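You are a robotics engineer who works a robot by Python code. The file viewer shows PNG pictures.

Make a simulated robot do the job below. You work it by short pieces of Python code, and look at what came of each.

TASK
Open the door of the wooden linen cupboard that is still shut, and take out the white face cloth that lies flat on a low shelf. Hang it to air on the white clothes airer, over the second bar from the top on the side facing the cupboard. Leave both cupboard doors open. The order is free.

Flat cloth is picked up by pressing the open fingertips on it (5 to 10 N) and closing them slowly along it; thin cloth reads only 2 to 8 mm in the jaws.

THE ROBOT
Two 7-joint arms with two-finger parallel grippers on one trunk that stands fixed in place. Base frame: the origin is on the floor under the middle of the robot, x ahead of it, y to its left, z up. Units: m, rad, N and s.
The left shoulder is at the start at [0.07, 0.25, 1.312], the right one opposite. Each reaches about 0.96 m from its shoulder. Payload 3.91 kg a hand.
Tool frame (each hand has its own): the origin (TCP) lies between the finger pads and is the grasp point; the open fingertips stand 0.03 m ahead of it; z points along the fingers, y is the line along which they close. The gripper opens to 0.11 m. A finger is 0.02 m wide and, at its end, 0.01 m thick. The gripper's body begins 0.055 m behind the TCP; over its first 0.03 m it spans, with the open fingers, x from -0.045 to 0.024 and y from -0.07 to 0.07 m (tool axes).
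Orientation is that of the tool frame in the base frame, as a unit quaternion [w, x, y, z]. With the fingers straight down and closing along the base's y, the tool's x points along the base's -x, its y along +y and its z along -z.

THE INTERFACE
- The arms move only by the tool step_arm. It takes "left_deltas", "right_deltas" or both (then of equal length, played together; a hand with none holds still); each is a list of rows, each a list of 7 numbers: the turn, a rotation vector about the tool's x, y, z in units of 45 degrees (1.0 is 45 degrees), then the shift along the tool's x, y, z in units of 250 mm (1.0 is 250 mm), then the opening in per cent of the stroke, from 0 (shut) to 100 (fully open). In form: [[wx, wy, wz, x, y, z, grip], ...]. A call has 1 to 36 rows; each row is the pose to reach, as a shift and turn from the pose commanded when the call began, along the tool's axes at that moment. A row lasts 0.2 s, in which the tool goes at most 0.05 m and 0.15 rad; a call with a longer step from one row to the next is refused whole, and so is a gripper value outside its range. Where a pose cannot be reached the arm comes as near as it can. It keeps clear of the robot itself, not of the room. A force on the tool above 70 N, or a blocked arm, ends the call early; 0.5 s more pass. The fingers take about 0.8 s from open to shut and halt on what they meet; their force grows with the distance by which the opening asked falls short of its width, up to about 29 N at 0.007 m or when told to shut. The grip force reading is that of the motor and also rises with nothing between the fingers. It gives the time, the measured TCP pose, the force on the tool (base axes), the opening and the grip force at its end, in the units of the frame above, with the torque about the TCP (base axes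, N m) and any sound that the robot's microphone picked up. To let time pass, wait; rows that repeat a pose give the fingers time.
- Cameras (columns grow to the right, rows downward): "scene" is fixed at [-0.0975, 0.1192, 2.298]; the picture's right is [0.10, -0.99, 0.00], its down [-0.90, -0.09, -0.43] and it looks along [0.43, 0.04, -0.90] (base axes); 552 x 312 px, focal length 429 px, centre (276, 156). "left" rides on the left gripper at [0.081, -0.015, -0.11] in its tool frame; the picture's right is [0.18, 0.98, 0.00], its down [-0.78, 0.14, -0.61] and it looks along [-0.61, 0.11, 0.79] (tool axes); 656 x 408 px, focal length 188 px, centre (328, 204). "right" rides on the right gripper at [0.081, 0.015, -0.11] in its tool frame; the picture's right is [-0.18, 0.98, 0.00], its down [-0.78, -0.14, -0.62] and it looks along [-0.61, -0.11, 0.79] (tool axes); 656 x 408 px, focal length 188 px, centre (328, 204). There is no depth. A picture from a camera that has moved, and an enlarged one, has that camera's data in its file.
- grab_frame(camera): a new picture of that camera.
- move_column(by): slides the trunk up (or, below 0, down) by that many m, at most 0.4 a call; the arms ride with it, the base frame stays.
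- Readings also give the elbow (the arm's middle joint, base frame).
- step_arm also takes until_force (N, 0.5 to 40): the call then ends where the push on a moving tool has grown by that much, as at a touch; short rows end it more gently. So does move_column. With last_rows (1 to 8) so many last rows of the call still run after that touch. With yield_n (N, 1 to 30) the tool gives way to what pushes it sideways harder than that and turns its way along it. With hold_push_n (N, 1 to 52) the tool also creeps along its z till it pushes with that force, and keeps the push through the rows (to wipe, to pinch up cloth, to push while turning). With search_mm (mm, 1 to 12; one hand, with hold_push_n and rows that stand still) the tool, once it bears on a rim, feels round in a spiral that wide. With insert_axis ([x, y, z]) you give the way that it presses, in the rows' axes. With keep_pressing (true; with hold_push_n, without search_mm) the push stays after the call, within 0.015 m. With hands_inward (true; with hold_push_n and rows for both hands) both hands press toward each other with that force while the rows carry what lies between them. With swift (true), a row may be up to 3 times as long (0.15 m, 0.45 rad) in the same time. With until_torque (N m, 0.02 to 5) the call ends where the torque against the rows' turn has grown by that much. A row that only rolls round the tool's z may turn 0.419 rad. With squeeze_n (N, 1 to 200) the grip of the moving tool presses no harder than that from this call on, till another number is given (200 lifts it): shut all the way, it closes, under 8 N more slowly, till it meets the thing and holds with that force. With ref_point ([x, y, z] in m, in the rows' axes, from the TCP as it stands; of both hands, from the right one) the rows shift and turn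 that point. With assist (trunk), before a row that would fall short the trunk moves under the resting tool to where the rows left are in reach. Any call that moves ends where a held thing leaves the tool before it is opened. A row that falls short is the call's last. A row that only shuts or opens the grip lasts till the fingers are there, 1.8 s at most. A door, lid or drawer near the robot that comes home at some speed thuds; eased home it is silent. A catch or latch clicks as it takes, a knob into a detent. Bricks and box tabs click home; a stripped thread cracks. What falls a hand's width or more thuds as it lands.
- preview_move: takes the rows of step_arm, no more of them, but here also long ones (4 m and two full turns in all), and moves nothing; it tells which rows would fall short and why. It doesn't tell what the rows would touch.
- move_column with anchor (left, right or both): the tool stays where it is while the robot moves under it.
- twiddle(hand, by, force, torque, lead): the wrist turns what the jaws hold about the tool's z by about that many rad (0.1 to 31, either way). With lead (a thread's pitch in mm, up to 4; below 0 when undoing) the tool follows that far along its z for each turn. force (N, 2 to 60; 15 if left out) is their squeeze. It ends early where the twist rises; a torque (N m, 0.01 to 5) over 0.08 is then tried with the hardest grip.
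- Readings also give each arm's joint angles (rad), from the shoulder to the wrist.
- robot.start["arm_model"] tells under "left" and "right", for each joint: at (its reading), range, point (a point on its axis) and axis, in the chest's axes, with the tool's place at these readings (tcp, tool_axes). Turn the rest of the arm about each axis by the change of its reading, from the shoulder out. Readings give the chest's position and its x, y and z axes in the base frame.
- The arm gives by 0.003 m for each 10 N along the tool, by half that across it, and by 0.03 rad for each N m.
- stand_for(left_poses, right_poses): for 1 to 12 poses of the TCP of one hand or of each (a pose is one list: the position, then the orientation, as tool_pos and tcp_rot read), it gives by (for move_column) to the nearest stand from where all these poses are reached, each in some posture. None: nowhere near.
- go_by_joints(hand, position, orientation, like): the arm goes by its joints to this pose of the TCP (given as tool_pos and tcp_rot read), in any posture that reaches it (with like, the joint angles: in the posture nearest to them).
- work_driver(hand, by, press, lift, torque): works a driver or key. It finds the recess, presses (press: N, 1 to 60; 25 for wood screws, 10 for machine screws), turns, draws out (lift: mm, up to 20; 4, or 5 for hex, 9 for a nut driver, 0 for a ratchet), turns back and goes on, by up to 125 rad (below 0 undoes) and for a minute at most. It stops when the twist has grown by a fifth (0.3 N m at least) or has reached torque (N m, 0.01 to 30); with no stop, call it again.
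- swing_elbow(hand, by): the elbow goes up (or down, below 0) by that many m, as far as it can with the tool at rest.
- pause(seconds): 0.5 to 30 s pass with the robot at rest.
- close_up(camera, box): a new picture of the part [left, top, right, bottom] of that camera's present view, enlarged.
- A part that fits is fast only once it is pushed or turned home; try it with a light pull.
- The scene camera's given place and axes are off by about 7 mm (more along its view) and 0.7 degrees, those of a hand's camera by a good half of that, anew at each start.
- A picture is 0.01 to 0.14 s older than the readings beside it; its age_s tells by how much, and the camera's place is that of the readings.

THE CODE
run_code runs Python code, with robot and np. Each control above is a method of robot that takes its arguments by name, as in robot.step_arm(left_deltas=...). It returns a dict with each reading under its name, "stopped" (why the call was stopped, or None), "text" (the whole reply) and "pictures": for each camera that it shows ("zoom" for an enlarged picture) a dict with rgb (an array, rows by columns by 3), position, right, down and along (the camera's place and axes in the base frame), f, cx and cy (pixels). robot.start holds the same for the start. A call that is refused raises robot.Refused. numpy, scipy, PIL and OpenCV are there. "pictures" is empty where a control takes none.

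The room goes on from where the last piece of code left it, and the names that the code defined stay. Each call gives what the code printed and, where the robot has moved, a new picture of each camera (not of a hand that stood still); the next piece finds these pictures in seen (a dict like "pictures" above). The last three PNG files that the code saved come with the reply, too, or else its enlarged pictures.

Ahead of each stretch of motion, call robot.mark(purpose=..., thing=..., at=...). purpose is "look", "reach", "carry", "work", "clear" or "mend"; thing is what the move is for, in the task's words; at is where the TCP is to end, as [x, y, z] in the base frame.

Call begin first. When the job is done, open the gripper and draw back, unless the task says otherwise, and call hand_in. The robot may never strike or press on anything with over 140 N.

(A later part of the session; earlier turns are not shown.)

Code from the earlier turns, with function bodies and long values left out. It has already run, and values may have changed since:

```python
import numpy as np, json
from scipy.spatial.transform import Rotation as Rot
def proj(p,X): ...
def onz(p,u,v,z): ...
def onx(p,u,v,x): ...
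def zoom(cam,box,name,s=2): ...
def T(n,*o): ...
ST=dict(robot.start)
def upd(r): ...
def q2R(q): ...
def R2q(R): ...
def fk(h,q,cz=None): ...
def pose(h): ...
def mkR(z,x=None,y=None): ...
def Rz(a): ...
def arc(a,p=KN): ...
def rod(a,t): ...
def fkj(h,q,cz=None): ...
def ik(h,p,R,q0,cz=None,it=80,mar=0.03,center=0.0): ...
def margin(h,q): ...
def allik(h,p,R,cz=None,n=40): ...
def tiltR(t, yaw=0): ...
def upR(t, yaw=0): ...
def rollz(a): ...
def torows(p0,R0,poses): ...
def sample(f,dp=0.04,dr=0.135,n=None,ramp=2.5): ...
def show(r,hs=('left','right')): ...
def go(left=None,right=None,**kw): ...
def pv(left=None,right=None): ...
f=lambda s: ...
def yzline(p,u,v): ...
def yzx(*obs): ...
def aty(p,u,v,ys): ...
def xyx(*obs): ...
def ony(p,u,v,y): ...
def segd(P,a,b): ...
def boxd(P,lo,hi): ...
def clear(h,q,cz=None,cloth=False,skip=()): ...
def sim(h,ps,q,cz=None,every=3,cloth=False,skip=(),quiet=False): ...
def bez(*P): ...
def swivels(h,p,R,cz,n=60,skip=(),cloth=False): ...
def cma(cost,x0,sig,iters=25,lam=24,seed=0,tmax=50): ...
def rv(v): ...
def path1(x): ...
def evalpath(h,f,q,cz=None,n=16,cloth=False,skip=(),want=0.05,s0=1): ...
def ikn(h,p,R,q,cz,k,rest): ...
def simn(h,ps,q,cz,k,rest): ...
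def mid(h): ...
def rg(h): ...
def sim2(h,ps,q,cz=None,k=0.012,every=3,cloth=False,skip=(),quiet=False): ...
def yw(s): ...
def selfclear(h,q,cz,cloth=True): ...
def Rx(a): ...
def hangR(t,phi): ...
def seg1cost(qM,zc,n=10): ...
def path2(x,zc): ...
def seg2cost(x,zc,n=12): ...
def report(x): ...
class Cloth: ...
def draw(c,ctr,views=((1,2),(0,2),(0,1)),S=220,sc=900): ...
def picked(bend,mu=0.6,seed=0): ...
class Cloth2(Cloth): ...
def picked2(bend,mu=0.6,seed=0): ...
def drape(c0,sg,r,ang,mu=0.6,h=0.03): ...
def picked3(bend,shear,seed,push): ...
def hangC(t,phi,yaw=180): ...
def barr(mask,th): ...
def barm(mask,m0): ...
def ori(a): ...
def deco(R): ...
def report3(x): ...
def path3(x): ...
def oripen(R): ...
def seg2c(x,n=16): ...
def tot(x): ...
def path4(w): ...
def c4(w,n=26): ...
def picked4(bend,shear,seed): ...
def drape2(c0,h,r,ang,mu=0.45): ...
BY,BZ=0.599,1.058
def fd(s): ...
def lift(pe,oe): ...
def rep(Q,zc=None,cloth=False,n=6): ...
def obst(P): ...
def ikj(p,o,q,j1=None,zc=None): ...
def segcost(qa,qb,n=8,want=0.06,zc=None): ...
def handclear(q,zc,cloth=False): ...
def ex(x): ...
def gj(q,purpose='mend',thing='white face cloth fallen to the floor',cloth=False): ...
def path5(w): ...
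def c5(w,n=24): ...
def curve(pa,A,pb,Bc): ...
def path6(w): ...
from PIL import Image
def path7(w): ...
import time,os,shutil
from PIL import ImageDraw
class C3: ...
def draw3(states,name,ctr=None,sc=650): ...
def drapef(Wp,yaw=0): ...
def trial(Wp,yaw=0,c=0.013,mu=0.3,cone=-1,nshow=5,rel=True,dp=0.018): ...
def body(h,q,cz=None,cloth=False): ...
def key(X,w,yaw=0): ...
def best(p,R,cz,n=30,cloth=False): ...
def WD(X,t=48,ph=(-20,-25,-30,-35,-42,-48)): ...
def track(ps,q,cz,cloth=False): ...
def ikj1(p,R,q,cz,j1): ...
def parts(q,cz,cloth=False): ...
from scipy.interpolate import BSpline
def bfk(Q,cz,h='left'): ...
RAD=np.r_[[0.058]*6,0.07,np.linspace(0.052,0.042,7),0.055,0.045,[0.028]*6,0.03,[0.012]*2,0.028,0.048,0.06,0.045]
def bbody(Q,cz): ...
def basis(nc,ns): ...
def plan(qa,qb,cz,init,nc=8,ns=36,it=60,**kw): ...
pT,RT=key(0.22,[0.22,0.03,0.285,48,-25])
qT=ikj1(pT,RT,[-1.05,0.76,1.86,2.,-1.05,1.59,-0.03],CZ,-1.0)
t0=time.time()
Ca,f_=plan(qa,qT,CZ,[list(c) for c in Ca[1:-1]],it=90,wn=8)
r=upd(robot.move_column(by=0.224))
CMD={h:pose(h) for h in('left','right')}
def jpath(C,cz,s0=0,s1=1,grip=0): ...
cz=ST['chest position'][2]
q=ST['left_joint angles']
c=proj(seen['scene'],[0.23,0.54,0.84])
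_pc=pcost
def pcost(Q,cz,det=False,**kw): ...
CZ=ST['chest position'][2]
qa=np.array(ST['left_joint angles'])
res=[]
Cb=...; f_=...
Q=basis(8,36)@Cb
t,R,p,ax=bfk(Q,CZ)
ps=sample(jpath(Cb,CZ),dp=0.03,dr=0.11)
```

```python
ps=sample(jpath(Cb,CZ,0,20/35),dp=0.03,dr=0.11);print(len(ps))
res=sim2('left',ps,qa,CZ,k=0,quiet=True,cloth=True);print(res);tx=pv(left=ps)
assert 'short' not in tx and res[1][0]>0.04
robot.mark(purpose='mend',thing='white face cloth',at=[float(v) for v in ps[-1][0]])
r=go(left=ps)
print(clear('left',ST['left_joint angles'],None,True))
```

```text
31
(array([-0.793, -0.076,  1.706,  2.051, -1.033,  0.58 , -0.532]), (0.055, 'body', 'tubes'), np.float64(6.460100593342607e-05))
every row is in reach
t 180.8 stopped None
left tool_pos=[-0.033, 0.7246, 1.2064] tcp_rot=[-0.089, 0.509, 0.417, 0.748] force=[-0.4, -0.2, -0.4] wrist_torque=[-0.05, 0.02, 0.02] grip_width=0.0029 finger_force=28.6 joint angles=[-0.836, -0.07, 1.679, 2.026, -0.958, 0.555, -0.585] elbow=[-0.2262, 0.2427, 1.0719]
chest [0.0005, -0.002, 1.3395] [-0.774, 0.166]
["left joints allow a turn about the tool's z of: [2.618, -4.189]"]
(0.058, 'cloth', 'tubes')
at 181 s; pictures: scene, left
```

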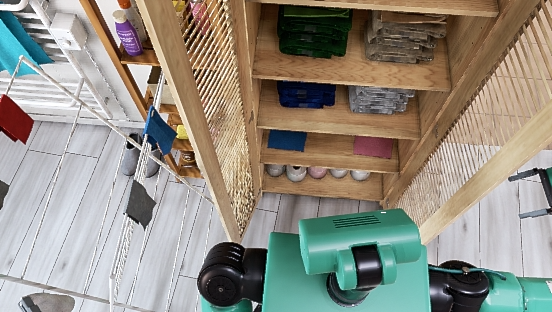

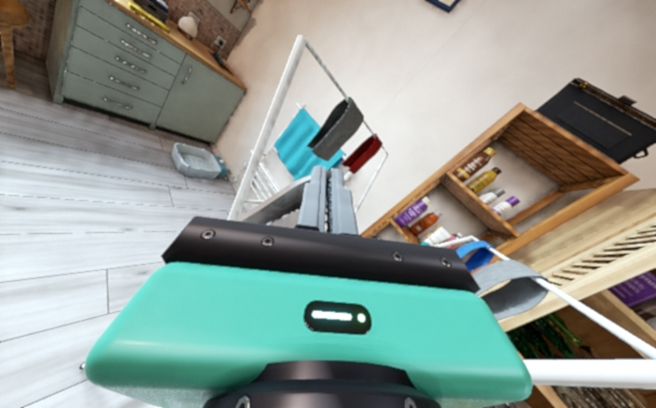

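```python
za=zoom('left',[230,150,380,245],'a.png',1.5)
zb=zoom('scene',[5,270,95,312],'b.png',2)
```

```text
at 183 s; pictures: a.png, b.png
```

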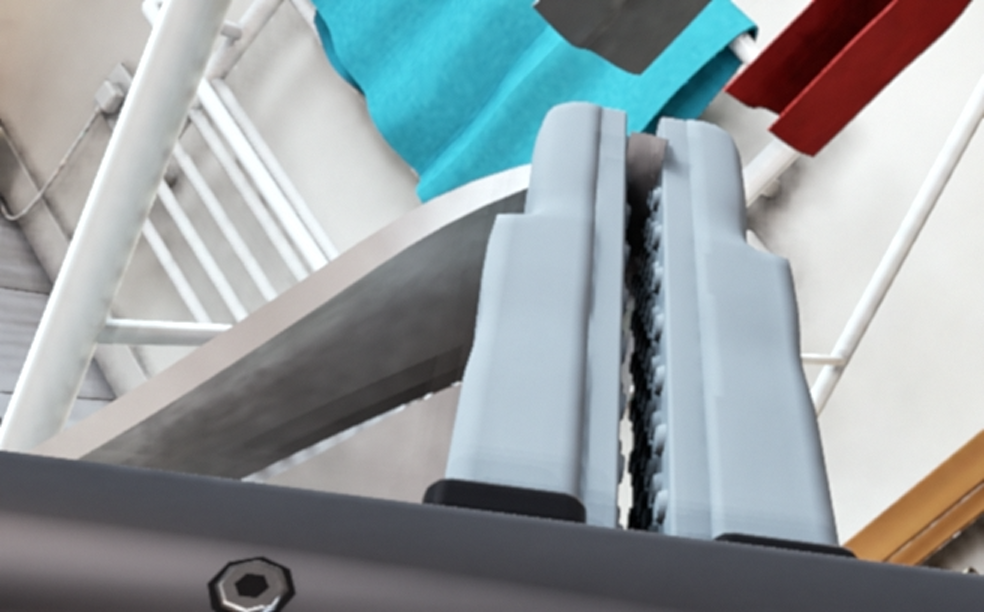

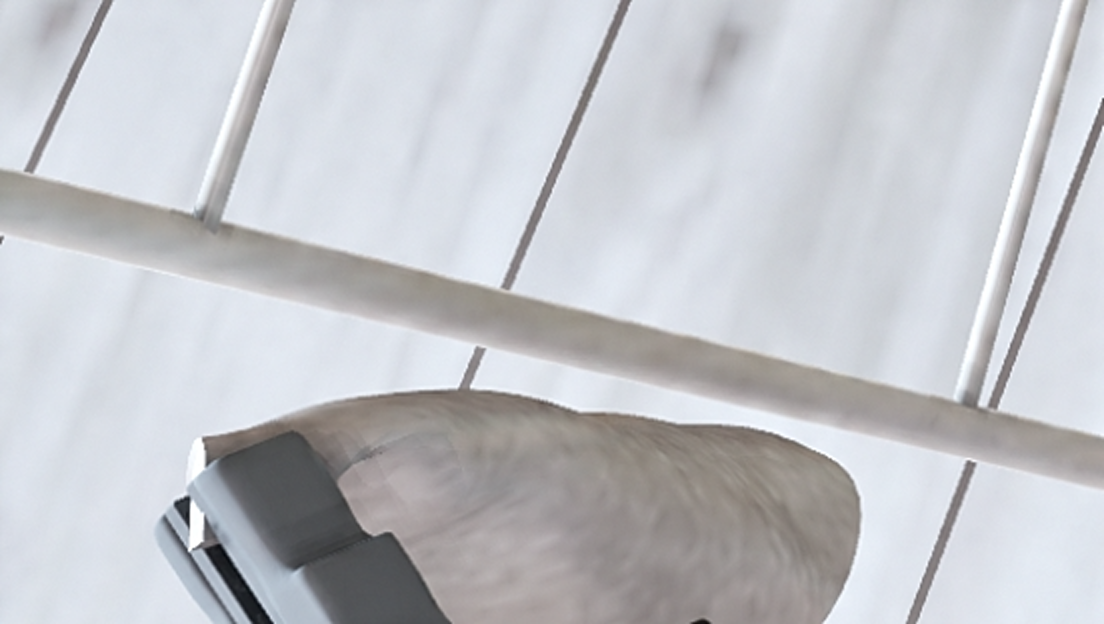

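```python
qa=np.array(ST['left_joint angles']);CZ=ST['chest position'][2];p0,R0=CMD['left']
from scipy.spatial.transform import Slerp
def path8(w):
    B=bez(p0,w[:3],w[3:6],pT);rv=Rot.from_matrix(RT@R0.T).as_rotvec();u=bez([0],[w[6]],[w[7]],[1])
    def f(s):return B(s),Rot.from_rotvec(4*s*(1-s)*np.array(w[8:11])).as_matrix()@Rot.from_rotvec(rv*u(s)[0]).as_matrix()@R0,0
    return f
def c8(w,det=False):
    f=path8(w);ps=[f(s) for s in np.linspace(0,1,15)[1:]];q=qa;Q=[];me=0
    for p,R,g in ps:
        q,e,_=ik('left',p,R,q,CZ,mar=0.01);Q.append(q);me=max(me,e)
    Q=np.array(Q);P=bbody(Q,CZ)[0];d=np.min(list(obst(P.reshape(-1,3)).values()),0).reshape(len(Q),-1)-RAD;d[-3:,-4:]+=0.02
    L=np.linalg.norm(np.diff([p0]+[p[0] for p in ps],axis=0),axis=1).sum();mg=np.min([margin('left',q) for q in Q])
    if det:return d.min(),L,mg,Q[-1].round(2),me
    return 100*(np.maximum(0,0.05-d)**2).sum()+0.5*L+20*me+0.6*max(0,Q[-1,0]+0.98)+2*max(0,0.15-mg)+0.05*np.linalg.norm(w[8:11])
b=cma(c8,[0.1,0.73,1.22,0.2,0.72,1.34,0.3,0.7,0,0,0],[.04,.015,.04,.04,.02,.03,.2,.2,.15,.15,.15],iters=40,lam=24,tmax=60)
w8=b[1];print(b,c8(w8,True))
ps=sample(path8(w8),dp=0.025,dr=0.09);print(len(ps));print(sim2('left',ps,qa,CZ,k=0,every=2,cloth=True));pv(left=ps)
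```

```text
(np.float64(0.4267990771522482), array([ 0.057,  0.704,  1.274,  0.122,  0.69 ,  1.324,  0.189, -0.11 ,  0.002, -0.001, -0.003])) (np.float64(0.04941275609838562), np.float64(0.2936186388094554), np.float64(0.010289170948722948), array([-1.14,  0.79,  1.92,  1.96, -1.  ,  1.57, -0.04]), np.float64(1.6722860842073575e-05))
22
0 [-0.029  0.724  1.209] [-0.85 -0.06  1.67  2.04 -0.97  0.54 -0.57] el [-0.235  0.243  1.076] 0.0001 (0.056, 'cloth', 'tubes')
2 [0.002 0.717 1.233] [-0.94 -0.03  1.63  2.11 -1.    0.49 -0.48] el [-0.257  0.256  1.102] 0.0 (0.057, 'cloth', 'tubes')
4 [0.04  0.707 1.261] [-1.06  0.02  1.58  2.19 -1.06  0.37 -0.35] el [-0.282  0.277  1.144] 0.0 (0.061, 'body', 'tubes')
6 [0.079 0.696 1.289] [-1.13  0.09  1.59  2.26 -1.26  0.35 -0.08] el [-0.293  0.305  1.17 ] 0.0001 (0.052, 'body', 'tubes')
8 [0.115 0.683 1.314] [-1.14  0.19  1.67  2.28 -1.34  0.5   0.06] el [-0.288  0.344  1.179] 0.0 (0.056, 'body', 'tubes')
10 [0.138 0.672 1.329] [-1.14  0.29  1.75  2.25 -1.27  0.7   0.05] el [-0.279  0.381  1.185] 0.0 (0.053, 'cloth', 'bar2')
12 [0.155 0.664 1.338] [-1.14  0.39  1.81  2.21 -1.2   0.89  0.02] el [-0.266  0.417  1.192] 0.0 (0.048, 'cloth', 'bar2')
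14 [0.168 0.656 1.346] [-1.14  0.49  1.86  2.15 -1.14  1.08 -0.  ] el [-0.25   0.453  1.201] 0.0 (0.044, 'cloth', 'bar2')
16 [0.179 0.65  1.352] [-1.14  0.59  1.89  2.08 -1.08  1.26 -0.02] el [-0.229  0.487  1.211] 0.0 (0.04, 'cloth', 'bar2')
18 [0.189 0.643 1.357] [-1.14  0.69  1.91  2.02 -1.04  1.43 -0.03] el [-0.205  0.519  1.223] 0.0 (0.037, 'cloth', 'bar2')
20 [0.197 0.638 1.361] [-1.14  0.78  1.92  1.97 -1.01  1.56 -0.04] el [-0.185  0.542  1.232] 0.0 (0.03, 'cloth', 'cloths')
21 [0.198 0.637 1.361] [-1.14  0.79  1.92  1.96 -1.    1.57 -0.04] el [-0.182  0.545  1.234] 0.0 (0.029, 'cloth', 'cloths')
(array([-1.142,  0.785,  1.922,  1.959, -1.002,  1.573, -0.036]), (0.029, 'cloth', 'cloths'), np.float64(0.00019730307068232947))
every row is in reach
at 183 s; pictures: scene
```

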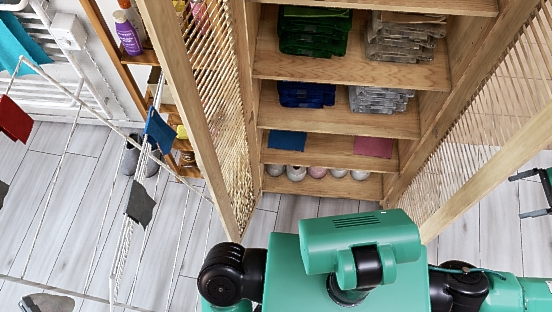

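```python
pT,RT=key(0.225,[0.225,0.05,0.285,52,-28])
w8=np.array([0.06,0.715,1.25,0.14,0.71,1.32,0.35,0.6,0,0,0])
ps=sample(path8(w8),dp=0.025,dr=0.09);print(len(ps))
for j1 in(-0.7,-0.85,-1.0,-1.14):
    q=qa.copy();w=(9,);J=[]
    for i,(p,R,g) in enumerate(ps):
        q=ikj1(p,R,q,CZ,qa[0]+(j1-qa[0])*min(1,i/5));w=min(w,clear('left',q,CZ,True));J.append(q)
    print(j1,w,np.min(J,0).round(2),np.max(J,0).round(2),{str(k):round(float(min(parts(q,CZ)[k] for q in J)),3) for k in('upper','fore','wrist','body','cam')})
print(sim2('left',ps,qa,CZ,k=0,every=3,cloth=True));pv(left=ps)
```

```text
18
-0.7 (0.045, 'cloth', 'bar2') [-0.84 -0.06  1.68  1.9  -1.34  0.56 -0.57] [-0.7   0.86  1.87  2.06 -0.98  1.81  0.09] {'upper': 0.055, 'fore': 0.068, 'wrist': 0.132, 'body': 0.081, 'cam': 0.191}
-0.85 (0.045, 'cloth', 'bar2') [-0.85 -0.06  1.68  1.9  -1.24  0.56 -0.57] [-0.84  0.84  1.86  2.06 -0.98  1.71  0.05] {'upper': 0.071, 'fore': 0.088, 'wrist': 0.132, 'body': 0.081, 'cam': 0.191}
-1.0 (0.045, 'cloth', 'bar2') [-1.   -0.06  1.66  1.9  -1.13  0.56 -0.57] [-0.84  0.81  1.87  2.06 -0.98  1.61 -0.01] {'upper': 0.086, 'fore': 0.103, 'wrist': 0.132, 'body': 0.081, 'cam': 0.191}
-1.14 (0.045, 'cloth', 'bar2') [-1.14 -0.06  1.61  1.9  -1.03  0.56 -0.58] [-0.84  0.78  1.89  2.06 -0.88  1.51 -0.07] {'upper': 0.095, 'fore': 0.114, 'wrist': 0.132, 'body': 0.081, 'cam': 0.191}
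0 [-0.03   0.724  1.208] [-0.85 -0.06  1.67  2.03 -0.97  0.55 -0.58] el [-0.235  0.244  1.075] 0.0001 (0.055, 'cloth', 'tubes')
3 [0.016 0.72  1.232] [-0.98  0.03  1.63  2.06 -0.97  0.63 -0.5 ] el [-0.267  0.281  1.119] 0.0 (0.053, 'cloth', 'tubes')
6 [0.068 0.713 1.265] [-1.14  0.18  1.64  2.06 -0.94  0.73 -0.42] el [-0.289  0.338  1.176] 0.0 (0.066, 'cloth', 'tubes')
9 [0.116 0.702 1.299] [-1.14  0.36  1.75  2.03 -1.01  0.98 -0.26] el [-0.27   0.406  1.189] 0.0 (0.063, 'cloth', 'bar2')
12 [0.158 0.686 1.33 ] [-1.14  0.55  1.83  1.98 -1.02  1.23 -0.15] el [-0.237  0.473  1.206] 0.0 (0.053, 'cloth', 'bar2')
15 [0.193 0.664 1.354] [-1.14  0.73  1.88  1.92 -0.99  1.45 -0.08] el [-0.196  0.53   1.226] 0.0 (0.046, 'cloth', 'bar2')
17 [0.201 0.658 1.359] [-1.14  0.78  1.89  1.9  -0.97  1.51 -0.07] el [-0.184  0.543  1.232] 0.0 (0.045, 'cloth', 'bar2')
(array([-1.142,  0.778,  1.887,  1.903, -0.973,  1.511, -0.068]), (0.045, 'cloth', 'bar2'), np.float64(0.00017501554944831526))
every row is in reach
at 183 s; pictures: scene
```

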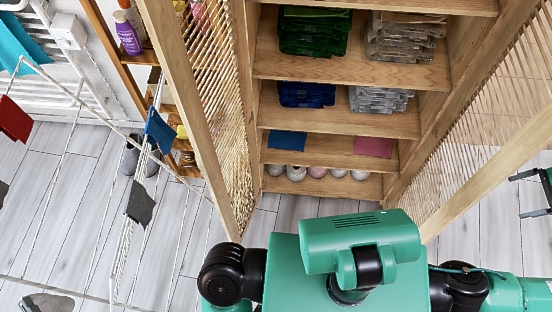

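```python
robot.mark(purpose='carry',thing='white face cloth',at=[float(v) for v in ps[-1][0]])
r=go(left=ps)
print(clear('left',ST['left_joint angles'],None,True))
```

```text
t 187.2 stopped None
left tool_pos=[0.2034, 0.6587, 1.3596] tcp_rot=[0.219, 0.871, 0.107, 0.427] force=[1.3, -0.1, -0.5] wrist_torque=[0.04, 0.0, 0.09] grip_width=0.0029 finger_force=29.3 joint angles=[-0.892, 0.826, 1.861, 1.902, -1.087, 1.681, 0.031] elbow=[-0.1352, 0.5552, 1.1813]
chest [0.0018, 0.0, 1.3388] [-0.774, 0.166]
["left joints allow a turn about the tool's z of: [3.142, -2.967]"]
(0.047, 'cloth', 'bar2')
at 187 s; pictures: scene, left
```

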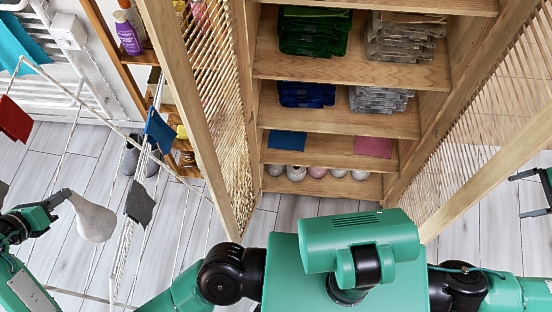

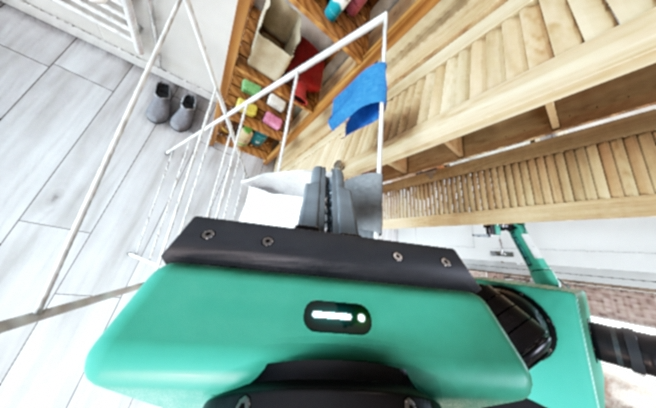

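```python
za=zoom('left',[215,140,365,235],'a.png',1.7)
zb=zoom('scene',[40,175,170,250],'b.png',2)
zb2=zoom('scene',[40,175,170,250],'c.png',2);print(np.abs(zb['rgb'].astype(int)-zb2['rgb']).mean());os.remove('c.png')
```

```text
0.7832009476031215
at 189 s; pictures: a.png, b.png
```

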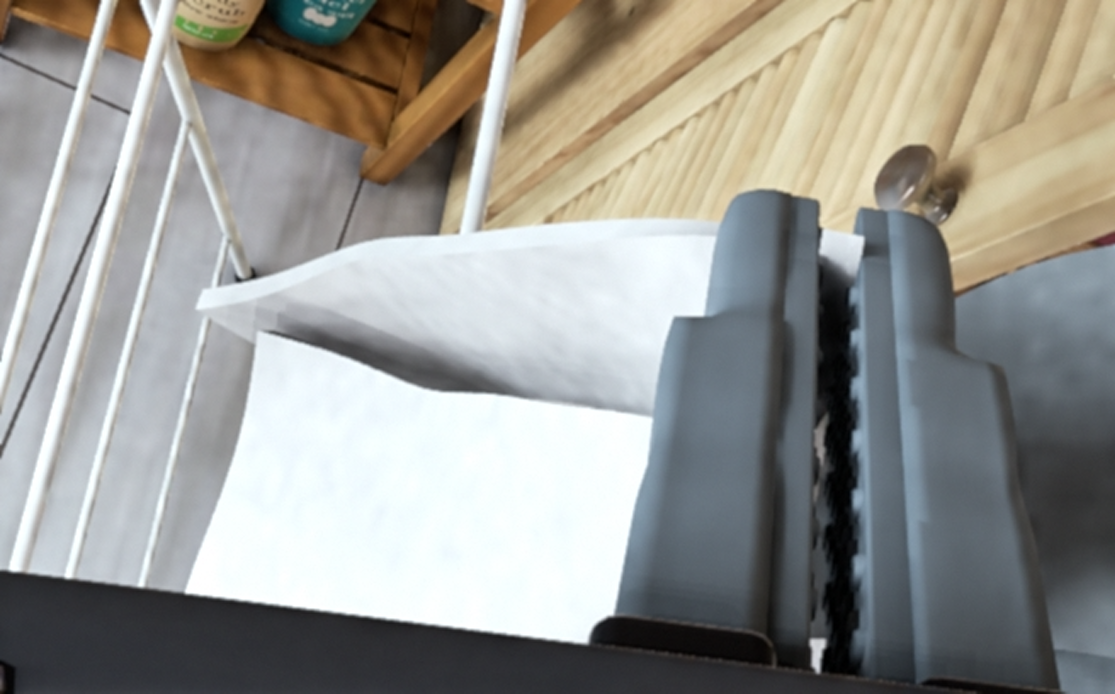

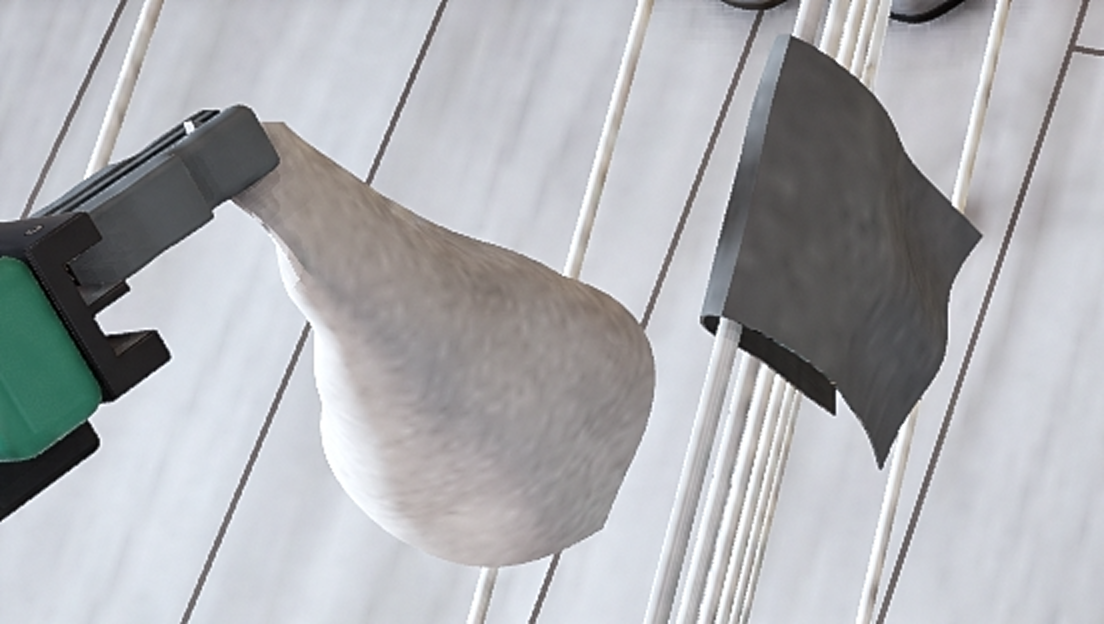

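```python
p,R=pose('left');tip=p+0.03*R[:,2];print(tip)
# finger tip corners seen in the scene picture
for loc in([0.01,0.012,0.03],[-0.01,0.012,0.03],[0.01,-0.002,0.03],[0,0,0]):print(loc,proj(zb,p+R@loc))
print('top bar',[proj(zb,[x,0.518,1.29]) for x in(0.1,0.19,0.297)],'2nd',[proj(zb,[x,BY,BZ]) for x in(0.15,0.3)])
print('left cam bar2',[proj(za,[x,BY,BZ]) for x in(0.35,0.45,0.6)])
def overlay(pic,x,cl,name,off=(0,0,0),append=None):
    im=Image.fromarray(pic['rgb']);dr=ImageDraw.Draw(im);N=cl.N;I=np.arange(N*N).reshape(N,N);U=np.array([proj(pic,v+np.array(off)) for v in x])
    for a,b in cl.E[:2*N*(N-1)]:dr.line([tuple(U[a]),tuple(U[b])],fill=(255,160,0),width=1)
    for e in(I[0],I[-1],I[:,0],I[:,-1]):dr.line([tuple(u) for u in U[e]],fill=(255,0,0),width=2)
    if name:im.save(name)
    return im
def mk(c=0.014,ang=45,L=0.176,mu=0.4,shear=0.3,apex=(0.006,0.014),N=15):
    cl=C3(N=N,c=c,L=L,mu=mu,shear=shear);a=np.radians(ang-45);Ry=np.array([[np.cos(a),0,-np.sin(a)],[0,1,0],[np.sin(a),0,np.cos(a)]])
    cl.loc=np.c_[-cl.uv[:,0],0*cl.uv[:,0],cl.uv[:,1]]@Ry.T+[apex[0],0,apex[1]];cl.Ry=Ry;return cl
def settle(cl,p,R,t=52):
    R1=hangC(t,0,0);loc=cl.loc;cl.loc=np.c_[0.004-cl.uv[:,0],0*cl.uv[:,0],0.012+cl.uv[:,1]];Ri=hangC(45,0,0);cl.init(p+[0,0,0.02],Ri,-1);cl.loc=loc
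    cl.run(p+[0,0,0.01],R1,0.5,drag=8);cl.run(p,R,0.5,drag=8);cl.run(p,R,1.2,drag=6)
ims=[]
for ang in(45,60,72):
    cl=mk(ang=ang);settle(cl,p,R);print(ang,cl.x[[14,210,224]]-tip)
    ims.append(np.hstack([np.array(overlay(za,cl.x,cl,None).resize((640,400))),np.array(overlay(zb,cl.x,cl,None,off=(-0.012,0,0)).resize((708,400)))]))
Image.fromarray(np.vstack(ims)).save('a.png')
```

```text
[0.227 0.65  1.343]
[0.01, 0.012, 0.03] [259.8    53.645]
[-0.01, 0.012, 0.03] [293.196 113.882]
[0.01, -0.002, 0.03] [227.879  58.286]
[0, 0, 0] [167.662 142.016]
top bar [array([646.634, 616.159]), array([726.087, 313.311]), array([813.285, -19.06 ])] 2nd [array([680.227, 606.369]), array([784.725, 202.262])]
left cam bar2 [array([480.532, 202.027]), array([531.309, -62.342]), array([ 598.058, -409.868])]
45 [[-0.025  0.047 -0.138]
 [-0.04   0.061 -0.14 ]
 [ 0.014 -0.035 -0.232]]
60 [[ 0.024  0.06  -0.14 ]
 [ 0.008  0.046 -0.138]
 [-0.034 -0.035 -0.232]]
72 [[ 0.052  0.031 -0.146]
 [ 0.023  0.009 -0.136]
 [-0.066 -0.015 -0.228]]
at 189 s; pictures: a.png
```

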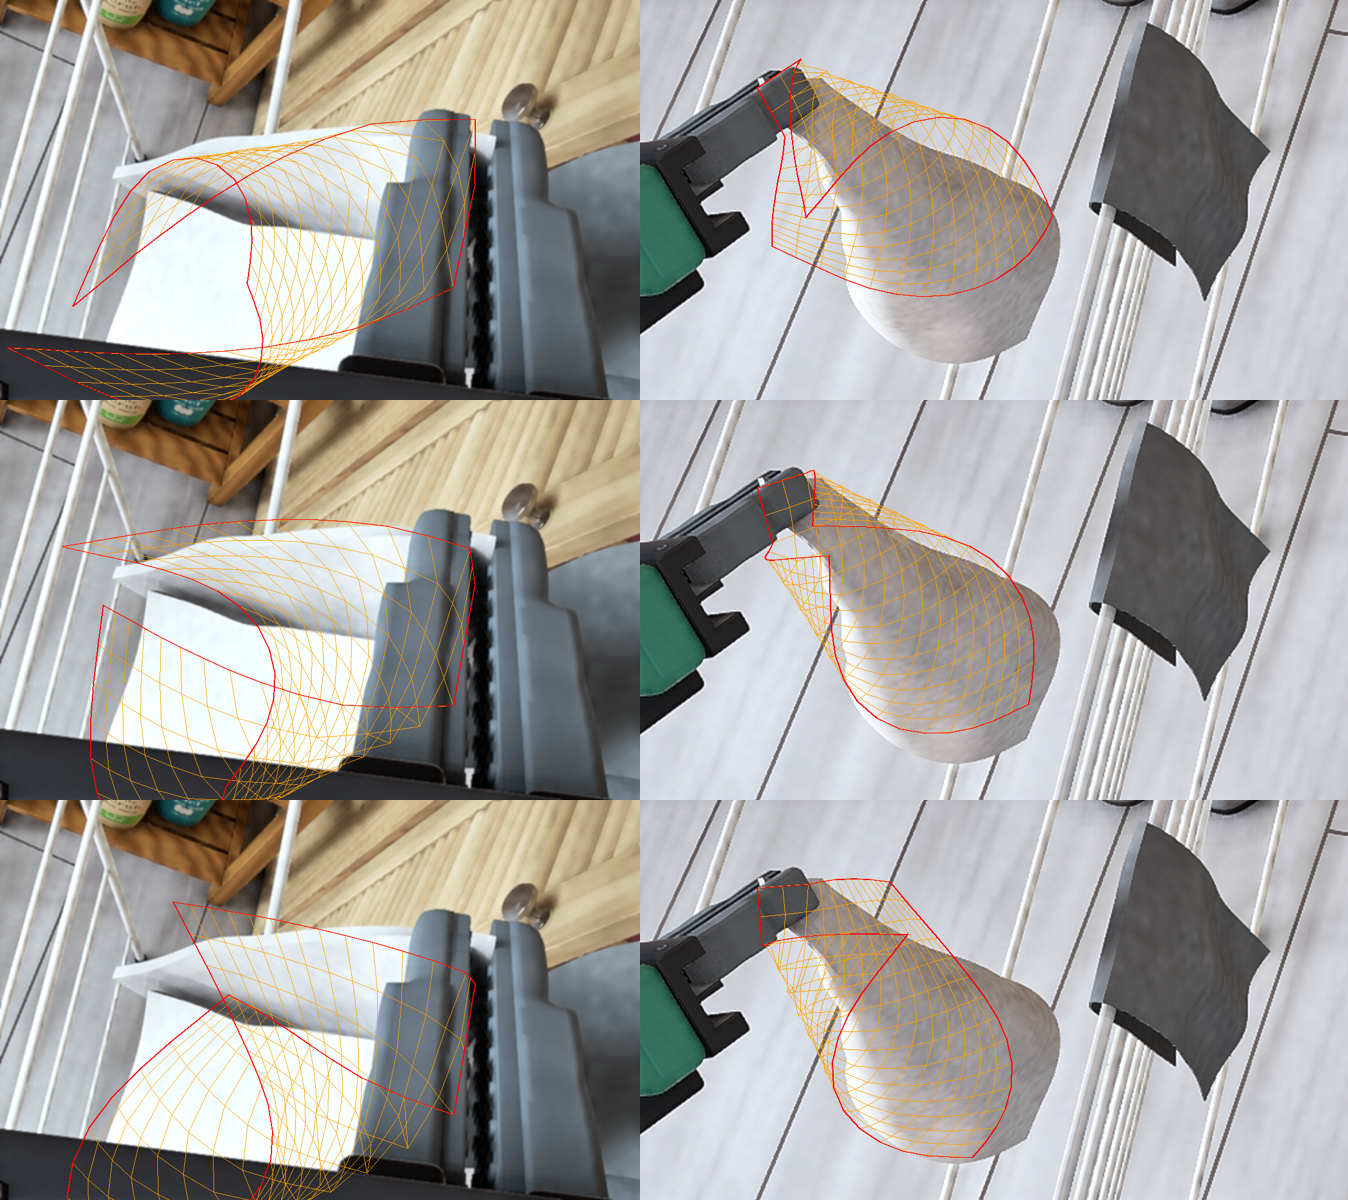

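```python
zb0=dict(zb);zb0['cx']=zb['cx']-15;zb0['cy']=zb['cy']+49;za0=dict(za);p_top,R_top=p.copy(),R.copy()
def score(cl):
    x=cl.x;N=cl.N;U=np.array([proj(zb0,v) for v in x])
    e=np.r_[proj(zb0,x[-1])-[603,528],U[:,0].max()-654,U[:,1].max()-566,proj(za0,x[N-1])-[200,303],proj(za0,x[N*(N-1)])-[260,332]]
    return e
out=[]
for L in(0.176,0.19,0.205):
  for c in(0.0125,0.015):
    for ang in(55,61):
        cl=mk(ang=ang,L=L,c=c,apex=(0.009,0.021));settle(cl,p,R);e=score(cl);out.append((np.linalg.norm(e*[1,1,1,1,.5,.5,.5,.5]),L,c,ang,cl));print(L,c,ang,e.round(),round(out[-1][0]),(cl.x[-1]-tip).round(3))
out.sort(key=lambda a:a[0])
Image.fromarray(np.vstack([np.hstack([np.array(overlay(za0,o[4].x,o[4],None).resize((640,400))),np.array(overlay(zb0,o[4].x,o[4],None).resize((708,400)))]) for o in out[:2]])).save('a.png');print([o[:4] for o in out[:2]])
```

```text
0.176 0.0125 55 [  15. -104.  -36.  -68.  -60.   89. -155.   41.] 162 [-0.01  -0.034 -0.235]
0.176 0.0125 61 [ -9. -52. -44. -52. -72. -20.  41. -20.] 96 [-0.029 -0.031 -0.234]
0.176 0.015 55 [  32. -102.  -19.  -70. -115.  -54. -202.   81.] 180 [-0.011 -0.04  -0.234]
0.176 0.015 61 [   7.  -49.  -35.  -49.  -52. -139. -112.   -4.] 122 [-0.03  -0.037 -0.233]
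0.19 0.0125 55 [  49.  -91.   -2.  -55. -182.   81. -293.   48.] 214 [-0.008 -0.038 -0.256]
0.19 0.0125 61 [  30.  -51.   -7.  -40. -159.  -27. -216.  -39.] 154 [-0.023 -0.035 -0.256]
0.19 0.015 55 [  60.  -89.    9.  -58. -177.   80. -278.   38.] 210 [-0.008 -0.042 -0.256]
0.19 0.015 61 [  40.  -48.   -2.  -42. -154.   -1. -224.  -35.] 156 [-0.024 -0.039 -0.255]
0.205 0.0125 55 [  70.  -72.   19.  -27. -214.   89. -332.   57.] 231 [-0.008 -0.038 -0.278]
0.205 0.0125 61 [  52.  -32.   19.  -11. -194.  -19. -250.  -33.] 172 [-0.024 -0.036 -0.277]
0.205 0.015 55 [  85.  -70.   34.  -31. -219.   87. -319.   45.] 233 [-0.009 -0.044 -0.277]
0.205 0.015 61 [  65.  -27.   25.  -15. -195.  -19. -248.  -39.] 176 [-0.025 -0.041 -0.277]
[(np.float64(96.47275806782737), 0.176, 0.0125, 61), (np.float64(121.55588171714535), 0.176, 0.015, 61)]
at 189 s; pictures: a.png
```

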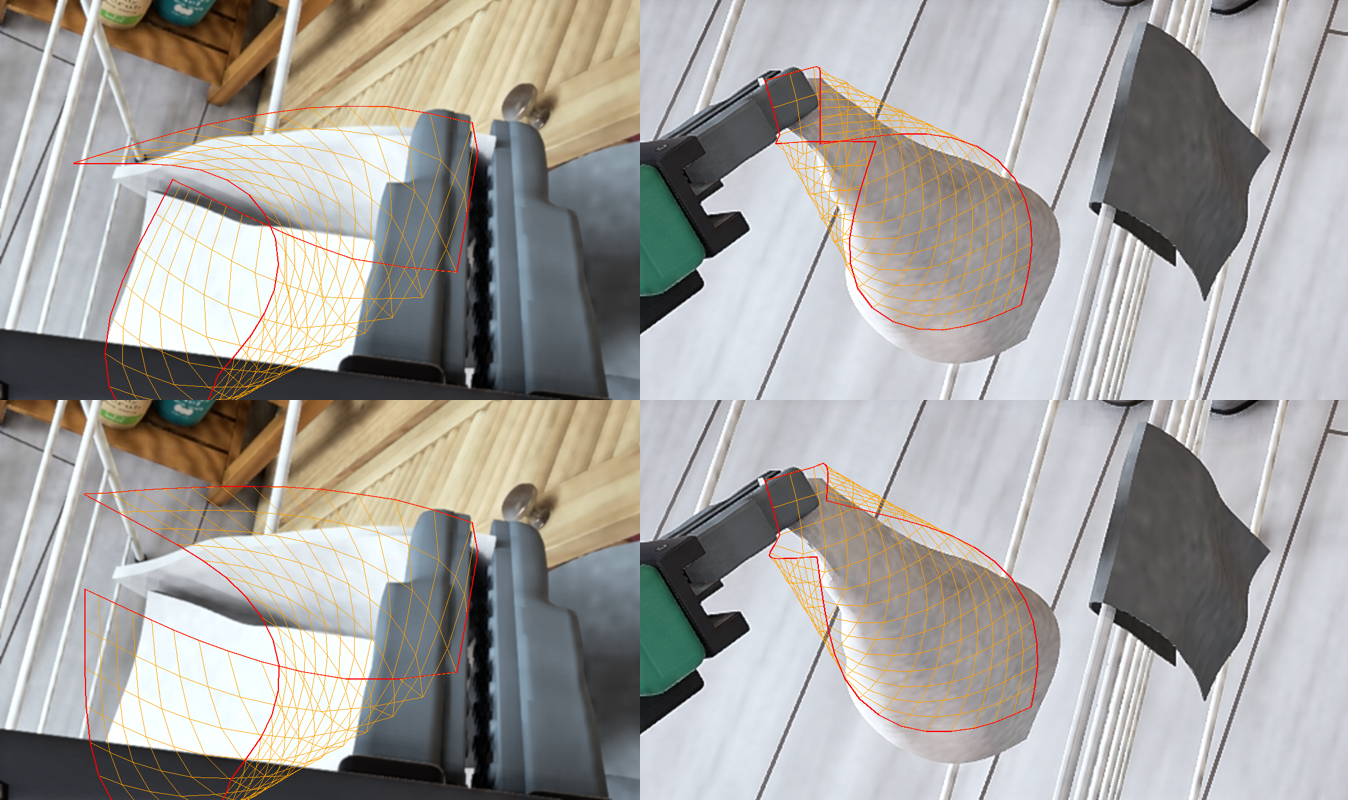

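```python
print(onz(zb0,603,528,1.107),onz(zb0,603,528,1.087))
def trial2(Wp,mu=0.4,c=0.013,ang=61,L=0.176,nshow=0,rel=True,dp=0.016,x0=None,N=15):
    ps=sample(drapef(Wp,0),dp=dp,dr=0.1);cl=mk(ang=ang,c=c,L=L,mu=mu,apex=(0.009,0.021),N=N);S=[]
    p,R,_=ps[0];settle(cl,p+[0,0,0.02],R,t=ang);cl.run(p,R,0.3,drag=6)
    idx=set(np.linspace(0,len(ps)-1,nshow).astype(int))
    for i,(p,R,g) in enumerate(ps):
        cl.run(p,R,0.2)
        if i in idx:S.append((cl.x.copy(),cl.T))
    cl.run(p,R,0.3);sh=cl.share()
    if rel:cl.held=False;cl.run(p,R,1.2);S.append((cl.x.copy(),cl.T))
    return cl,S,(round(sh,2),round(cl.share(),2),float(np.ptp(cl.x[:,0]).round(3)))
X=0.25
PA={'straight':[[X,0.02,0.26,61,-25],[X,0.02,0.17,61,-28],[X,0.03,0.115,61,-32]],
    'press':[[X,0.02,0.26,61,-25],[X,0.025,0.21,61,-28],[X,0.06,0.16,61,-32],[X,0.07,0.09,61,-38]],
    'back':[[X,0.015,0.26,61,-25],[X,0.005,0.18,61,-28],[X,0.01,0.115,61,-32]]}
t0=time.time();S=[]
for k,W in PA.items():
    for mu in(0.3,0.7):
        cl,_,o=trial2(W,mu=mu,rel=False);print(k,mu,o,round(time.time()-t0));S.append((cl.x.copy(),cl.T))
draw3(S,'a.png',ctr=[X,BY,BZ+0.0],sc=600)
```

```text
[0.181 0.612 1.107] [0.186 0.621 1.087]
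straight 0.3 (0.42, 0.42, 0.248) 7
straight 0.7 (0.41, 0.41, 0.248) 15
press 0.3 (0.47, 0.47, 0.247) 23
press 0.7 (0.47, 0.47, 0.247) 31
back 0.3 (0.2, 0.2, 0.193) 39
back 0.7 (0.15, 0.15, 0.172) 46
at 189 s; pictures: a.png
```

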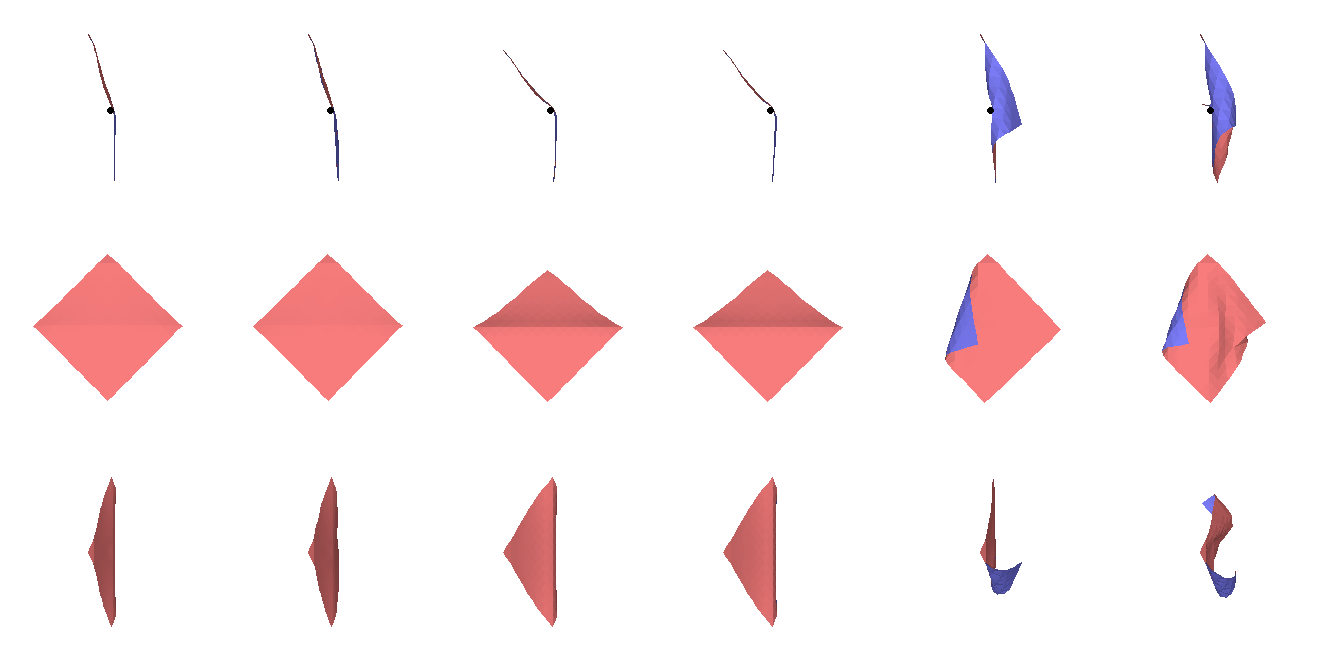

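```python
PA['mid']=[[X,0.02,0.26,61,-25],[X,0.025,0.21,61,-28],[X,0.042,0.16,61,-32],[X,0.055,0.10,61,-38]]
t0=time.time();S=[]
for k in('straight','mid','press'):
    for ang in(54,68):
        cl,_,o=trial2(PA[k],mu=0.5,ang=ang,rel=False);print(k,ang,o,round(time.time()-t0));S.append((cl.x.copy(),cl.T))
draw3(S,'a.png',ctr=[X,BY,BZ+0.0],sc=600)
```

```text
straight 54 (0.39, 0.39, 0.2) 8
straight 68 (0.39, 0.39, 0.2) 15
mid 54 (0.45, 0.45, 0.246) 23
mid 68 (0.45, 0.45, 0.246) 30
press 54 (0.46, 0.46, 0.246) 40
press 68 (0.46, 0.46, 0.246) 51
at 189 s; pictures: a.png
```

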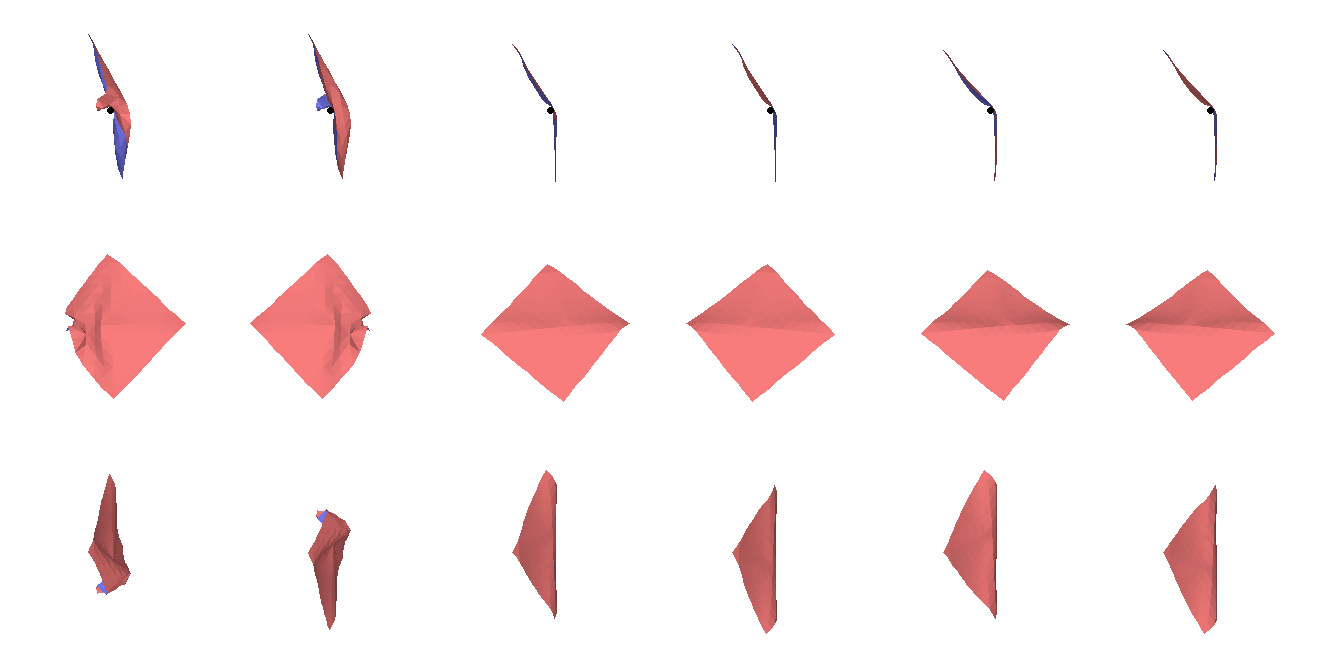

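```python
qa=np.array(ST['left_joint angles']);CZ=ST['chest position'][2]
def WE(X,t=(61,61,61,58,55,52),ph=(-28,-32,-38,-48,-58,-62),end=(0.055,-0.088)):
    return [[X,0.02,0.26,t[0],ph[0]],[X,0.042,0.16,t[1],ph[1]],[X,0.06,0.10,t[2],ph[2]],[X,0.104,0.035,t[3],ph[3]],[X,0.098,-0.04,t[4],ph[4]],[X,end[0],end[1],t[5],ph[5]]]
for X in(0.225,0.245,0.265):
  for t,ph in(((61,)*6,(-28,-32,-38,-48,-60,-70)),((61,61,61,58,55,52),(-28,-32,-38,-45,-50,-55)),((61,61,61,55,50,45),(-28,-32,-35,-38,-40,-45))):
   for j1 in(-0.9,-1.1):
    ps=sample(drapef(WE(X,t,ph)),dp=0.03,dr=0.2);q=ikj1(ps[0][0],ps[0][1],qa,CZ,j1)
    Q,w,me,mg=track(ps,q,CZ);pp=[parts(q,CZ) for q in Q]
    print(X,t[-1],j1,{str(k):round(float(min(p[k] for p in pp)),3) for k in('upper','fore','wrist','hand','body','cam')},int(np.argmin([p['fore'] for p in pp])),len(pp),Q[0].round(2)[[0,5]],Q[-1].round(2)[[0,5]])
```

```text
0.225 61 -0.9 {'upper': 0.115, 'fore': 0.018, 'wrist': 0.005, 'hand': 0.035, 'body': 0.052, 'cam': -0.005} 12 16 [-0.9   1.45] [-0.62  1.54]
0.225 61 -1.1 {'upper': 0.125, 'fore': 0.018, 'wrist': 0.005, 'hand': 0.035, 'body': 0.052, 'cam': -0.005} 12 16 [-1.1  1.3] [-0.74  1.43]
0.225 52 -0.9 {'upper': 0.115, 'fore': 0.021, 'wrist': 0.008, 'hand': 0.04, 'body': 0.049, 'cam': 0.015} 12 16 [-0.9   1.45] [-0.67  1.55]
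0.225 52 -1.1 {'upper': 0.123, 'fore': 0.021, 'wrist': 0.008, 'hand': 0.04, 'body': 0.049, 'cam': 0.015} 12 16 [-1.1  1.3] [-0.8   1.43]
0.225 45 -0.9 {'upper': 0.114, 'fore': 0.032, 'wrist': 0.023, 'hand': 0.049, 'body': 0.043, 'cam': 0.037} 15 16 [-0.9   1.45] [-0.72  1.54]
0.225 45 -1.1 {'upper': 0.119, 'fore': 0.036, 'wrist': 0.023, 'hand': 0.049, 'body': 0.043, 'cam': 0.037} 12 16 [-1.1  1.3] [-0.86  1.41]
0.245 61 -0.9 {'upper': 0.108, 'fore': 0.015, 'wrist': 0.002, 'hand': 0.042, 'body': 0.054, 'cam': -0.005} 12 16 [-0.9   1.41] [-0.61  1.49]
0.245 61 -1.1 {'upper': 0.118, 'fore': 0.015, 'wrist': 0.002, 'hand': 0.042, 'body': 0.054, 'cam': -0.005} 12 16 [-1.1   1.26] [-0.73  1.38]
0.245 52 -0.9 {'upper': 0.108, 'fore': 0.02, 'wrist': 0.009, 'hand': 0.04, 'body': 0.049, 'cam': 0.015} 15 16 [-0.9   1.41] [-0.67  1.51]
0.245 52 -1.1 {'upper': 0.117, 'fore': 0.022, 'wrist': 0.009, 'hand': 0.04, 'body': 0.049, 'cam': 0.015} 12 16 [-1.1   1.26] [-0.79  1.39]
0.245 45 -0.9 {'upper': 0.108, 'fore': 0.025, 'wrist': 0.026, 'hand': 0.049, 'body': 0.043, 'cam': 0.037} 15 16 [-0.9   1.41] [-0.72  1.49]
0.245 45 -1.1 {'upper': 0.112, 'fore': 0.039, 'wrist': 0.026, 'hand': 0.049, 'body': 0.043, 'cam': 0.037} 15 16 [-1.1   1.26] [-0.86  1.36]
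0.265 61 -0.9 {'upper': 0.101, 'fore': 0.003, 'wrist': 0.006, 'hand': 0.042, 'body': 0.05, 'cam': -0.005} 15 16 [-0.9   1.37] [-0.6   1.44]
0.265 61 -1.1 {'upper': 0.11, 'fore': 0.017, 'wrist': 0.006, 'hand': 0.042, 'body': 0.05, 'cam': -0.005} 15 16 [-1.1   1.22] [-0.72  1.34]
0.265 52 -0.9 {'upper': 0.101, 'fore': 0.013, 'wrist': 0.011, 'hand': 0.04, 'body': 0.049, 'cam': 0.015} 15 16 [-0.9   1.37] [-0.66  1.46]
0.265 52 -1.1 {'upper': 0.11, 'fore': 0.024, 'wrist': 0.011, 'hand': 0.04, 'body': 0.049, 'cam': 0.015} 12 16 [-1.1   1.22] [-0.79  1.34]
0.265 45 -0.9 {'upper': 0.101, 'fore': 0.018, 'wrist': 0.03, 'hand': 0.049, 'body': 0.043, 'cam': 0.037} 15 16 [-0.9   1.37] [-0.72  1.44]
0.265 45 -1.1 {'upper': 0.105, 'fore': 0.034, 'wrist': 0.03, 'hand': 0.049, 'body': 0.043, 'cam': 0.037} 15 16 [-1.1   1.22] [-0.85  1.32]
at 189 s; pictures: none, as the robot has not moved
```

```python
X=0.235
def cur():
    p,R=CMD['left'];tp=p+0.03*R[:,2];y=R[:,1];ph=np.degrees(np.arctan2(-y[2],-y[1]));R2=Rx(-ph)@R;t=np.degrees(np.arctan2(R2[0,2],-R2[2,2]));return [tp[0],tp[1]-BY,tp[2]-BZ,t,ph]
print(cur())
ps=sample(drapef([cur(),[X,0.022,0.268,61,-28]]),dp=0.008,dr=0.04);print(len(ps))
res=sim2('left',ps,qa,CZ,k=0,quiet=True);print(res);tx=pv(left=ps)
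assert 'short' not in tx and res[1][0]>0.035
robot.mark(purpose='carry',thing='white face cloth',at=[float(v) for v in ps[-1][0]])
r=go(left=ps)
za=zoom('left',[215,140,365,235],'a.png',1.7)
zb=zoom('scene',[40,175,170,250],'b.png',2)
```

```text
[np.float64(0.22499999999999998), np.float64(0.050000000000000044), np.float64(0.2849999999999999), np.float64(51.99999999999999), np.float64(-27.999999999999996)]
8
(array([-0.798,  0.701,  1.784,  2.068, -1.133,  1.523,  0.056]), (0.07, 'fore', 'tubes'), np.float64(7.887500429196184e-05))
every row is in reach
t 190.8 stopped None
left tool_pos=[0.21, 0.6281, 1.3395] tcp_rot=[0.208, 0.837, 0.122, 0.492] force=[-0.1, 0.2, 0.4] wrist_torque=[-0.04, 0.03, 0.03] grip_width=0.0029 finger_force=29.0 joint angles=[-0.794, 0.7, 1.791, 2.063, -1.129, 1.532, 0.052] elbow=[-0.1445, 0.5211, 1.1391]
chest [0.0018, -0.0003, 1.3388] [-0.774, 0.166]
["left joints allow a turn about the tool's z of: [3.142, -2.967]"]
at 191 s; pictures: scene, left, a.png, b.png
```

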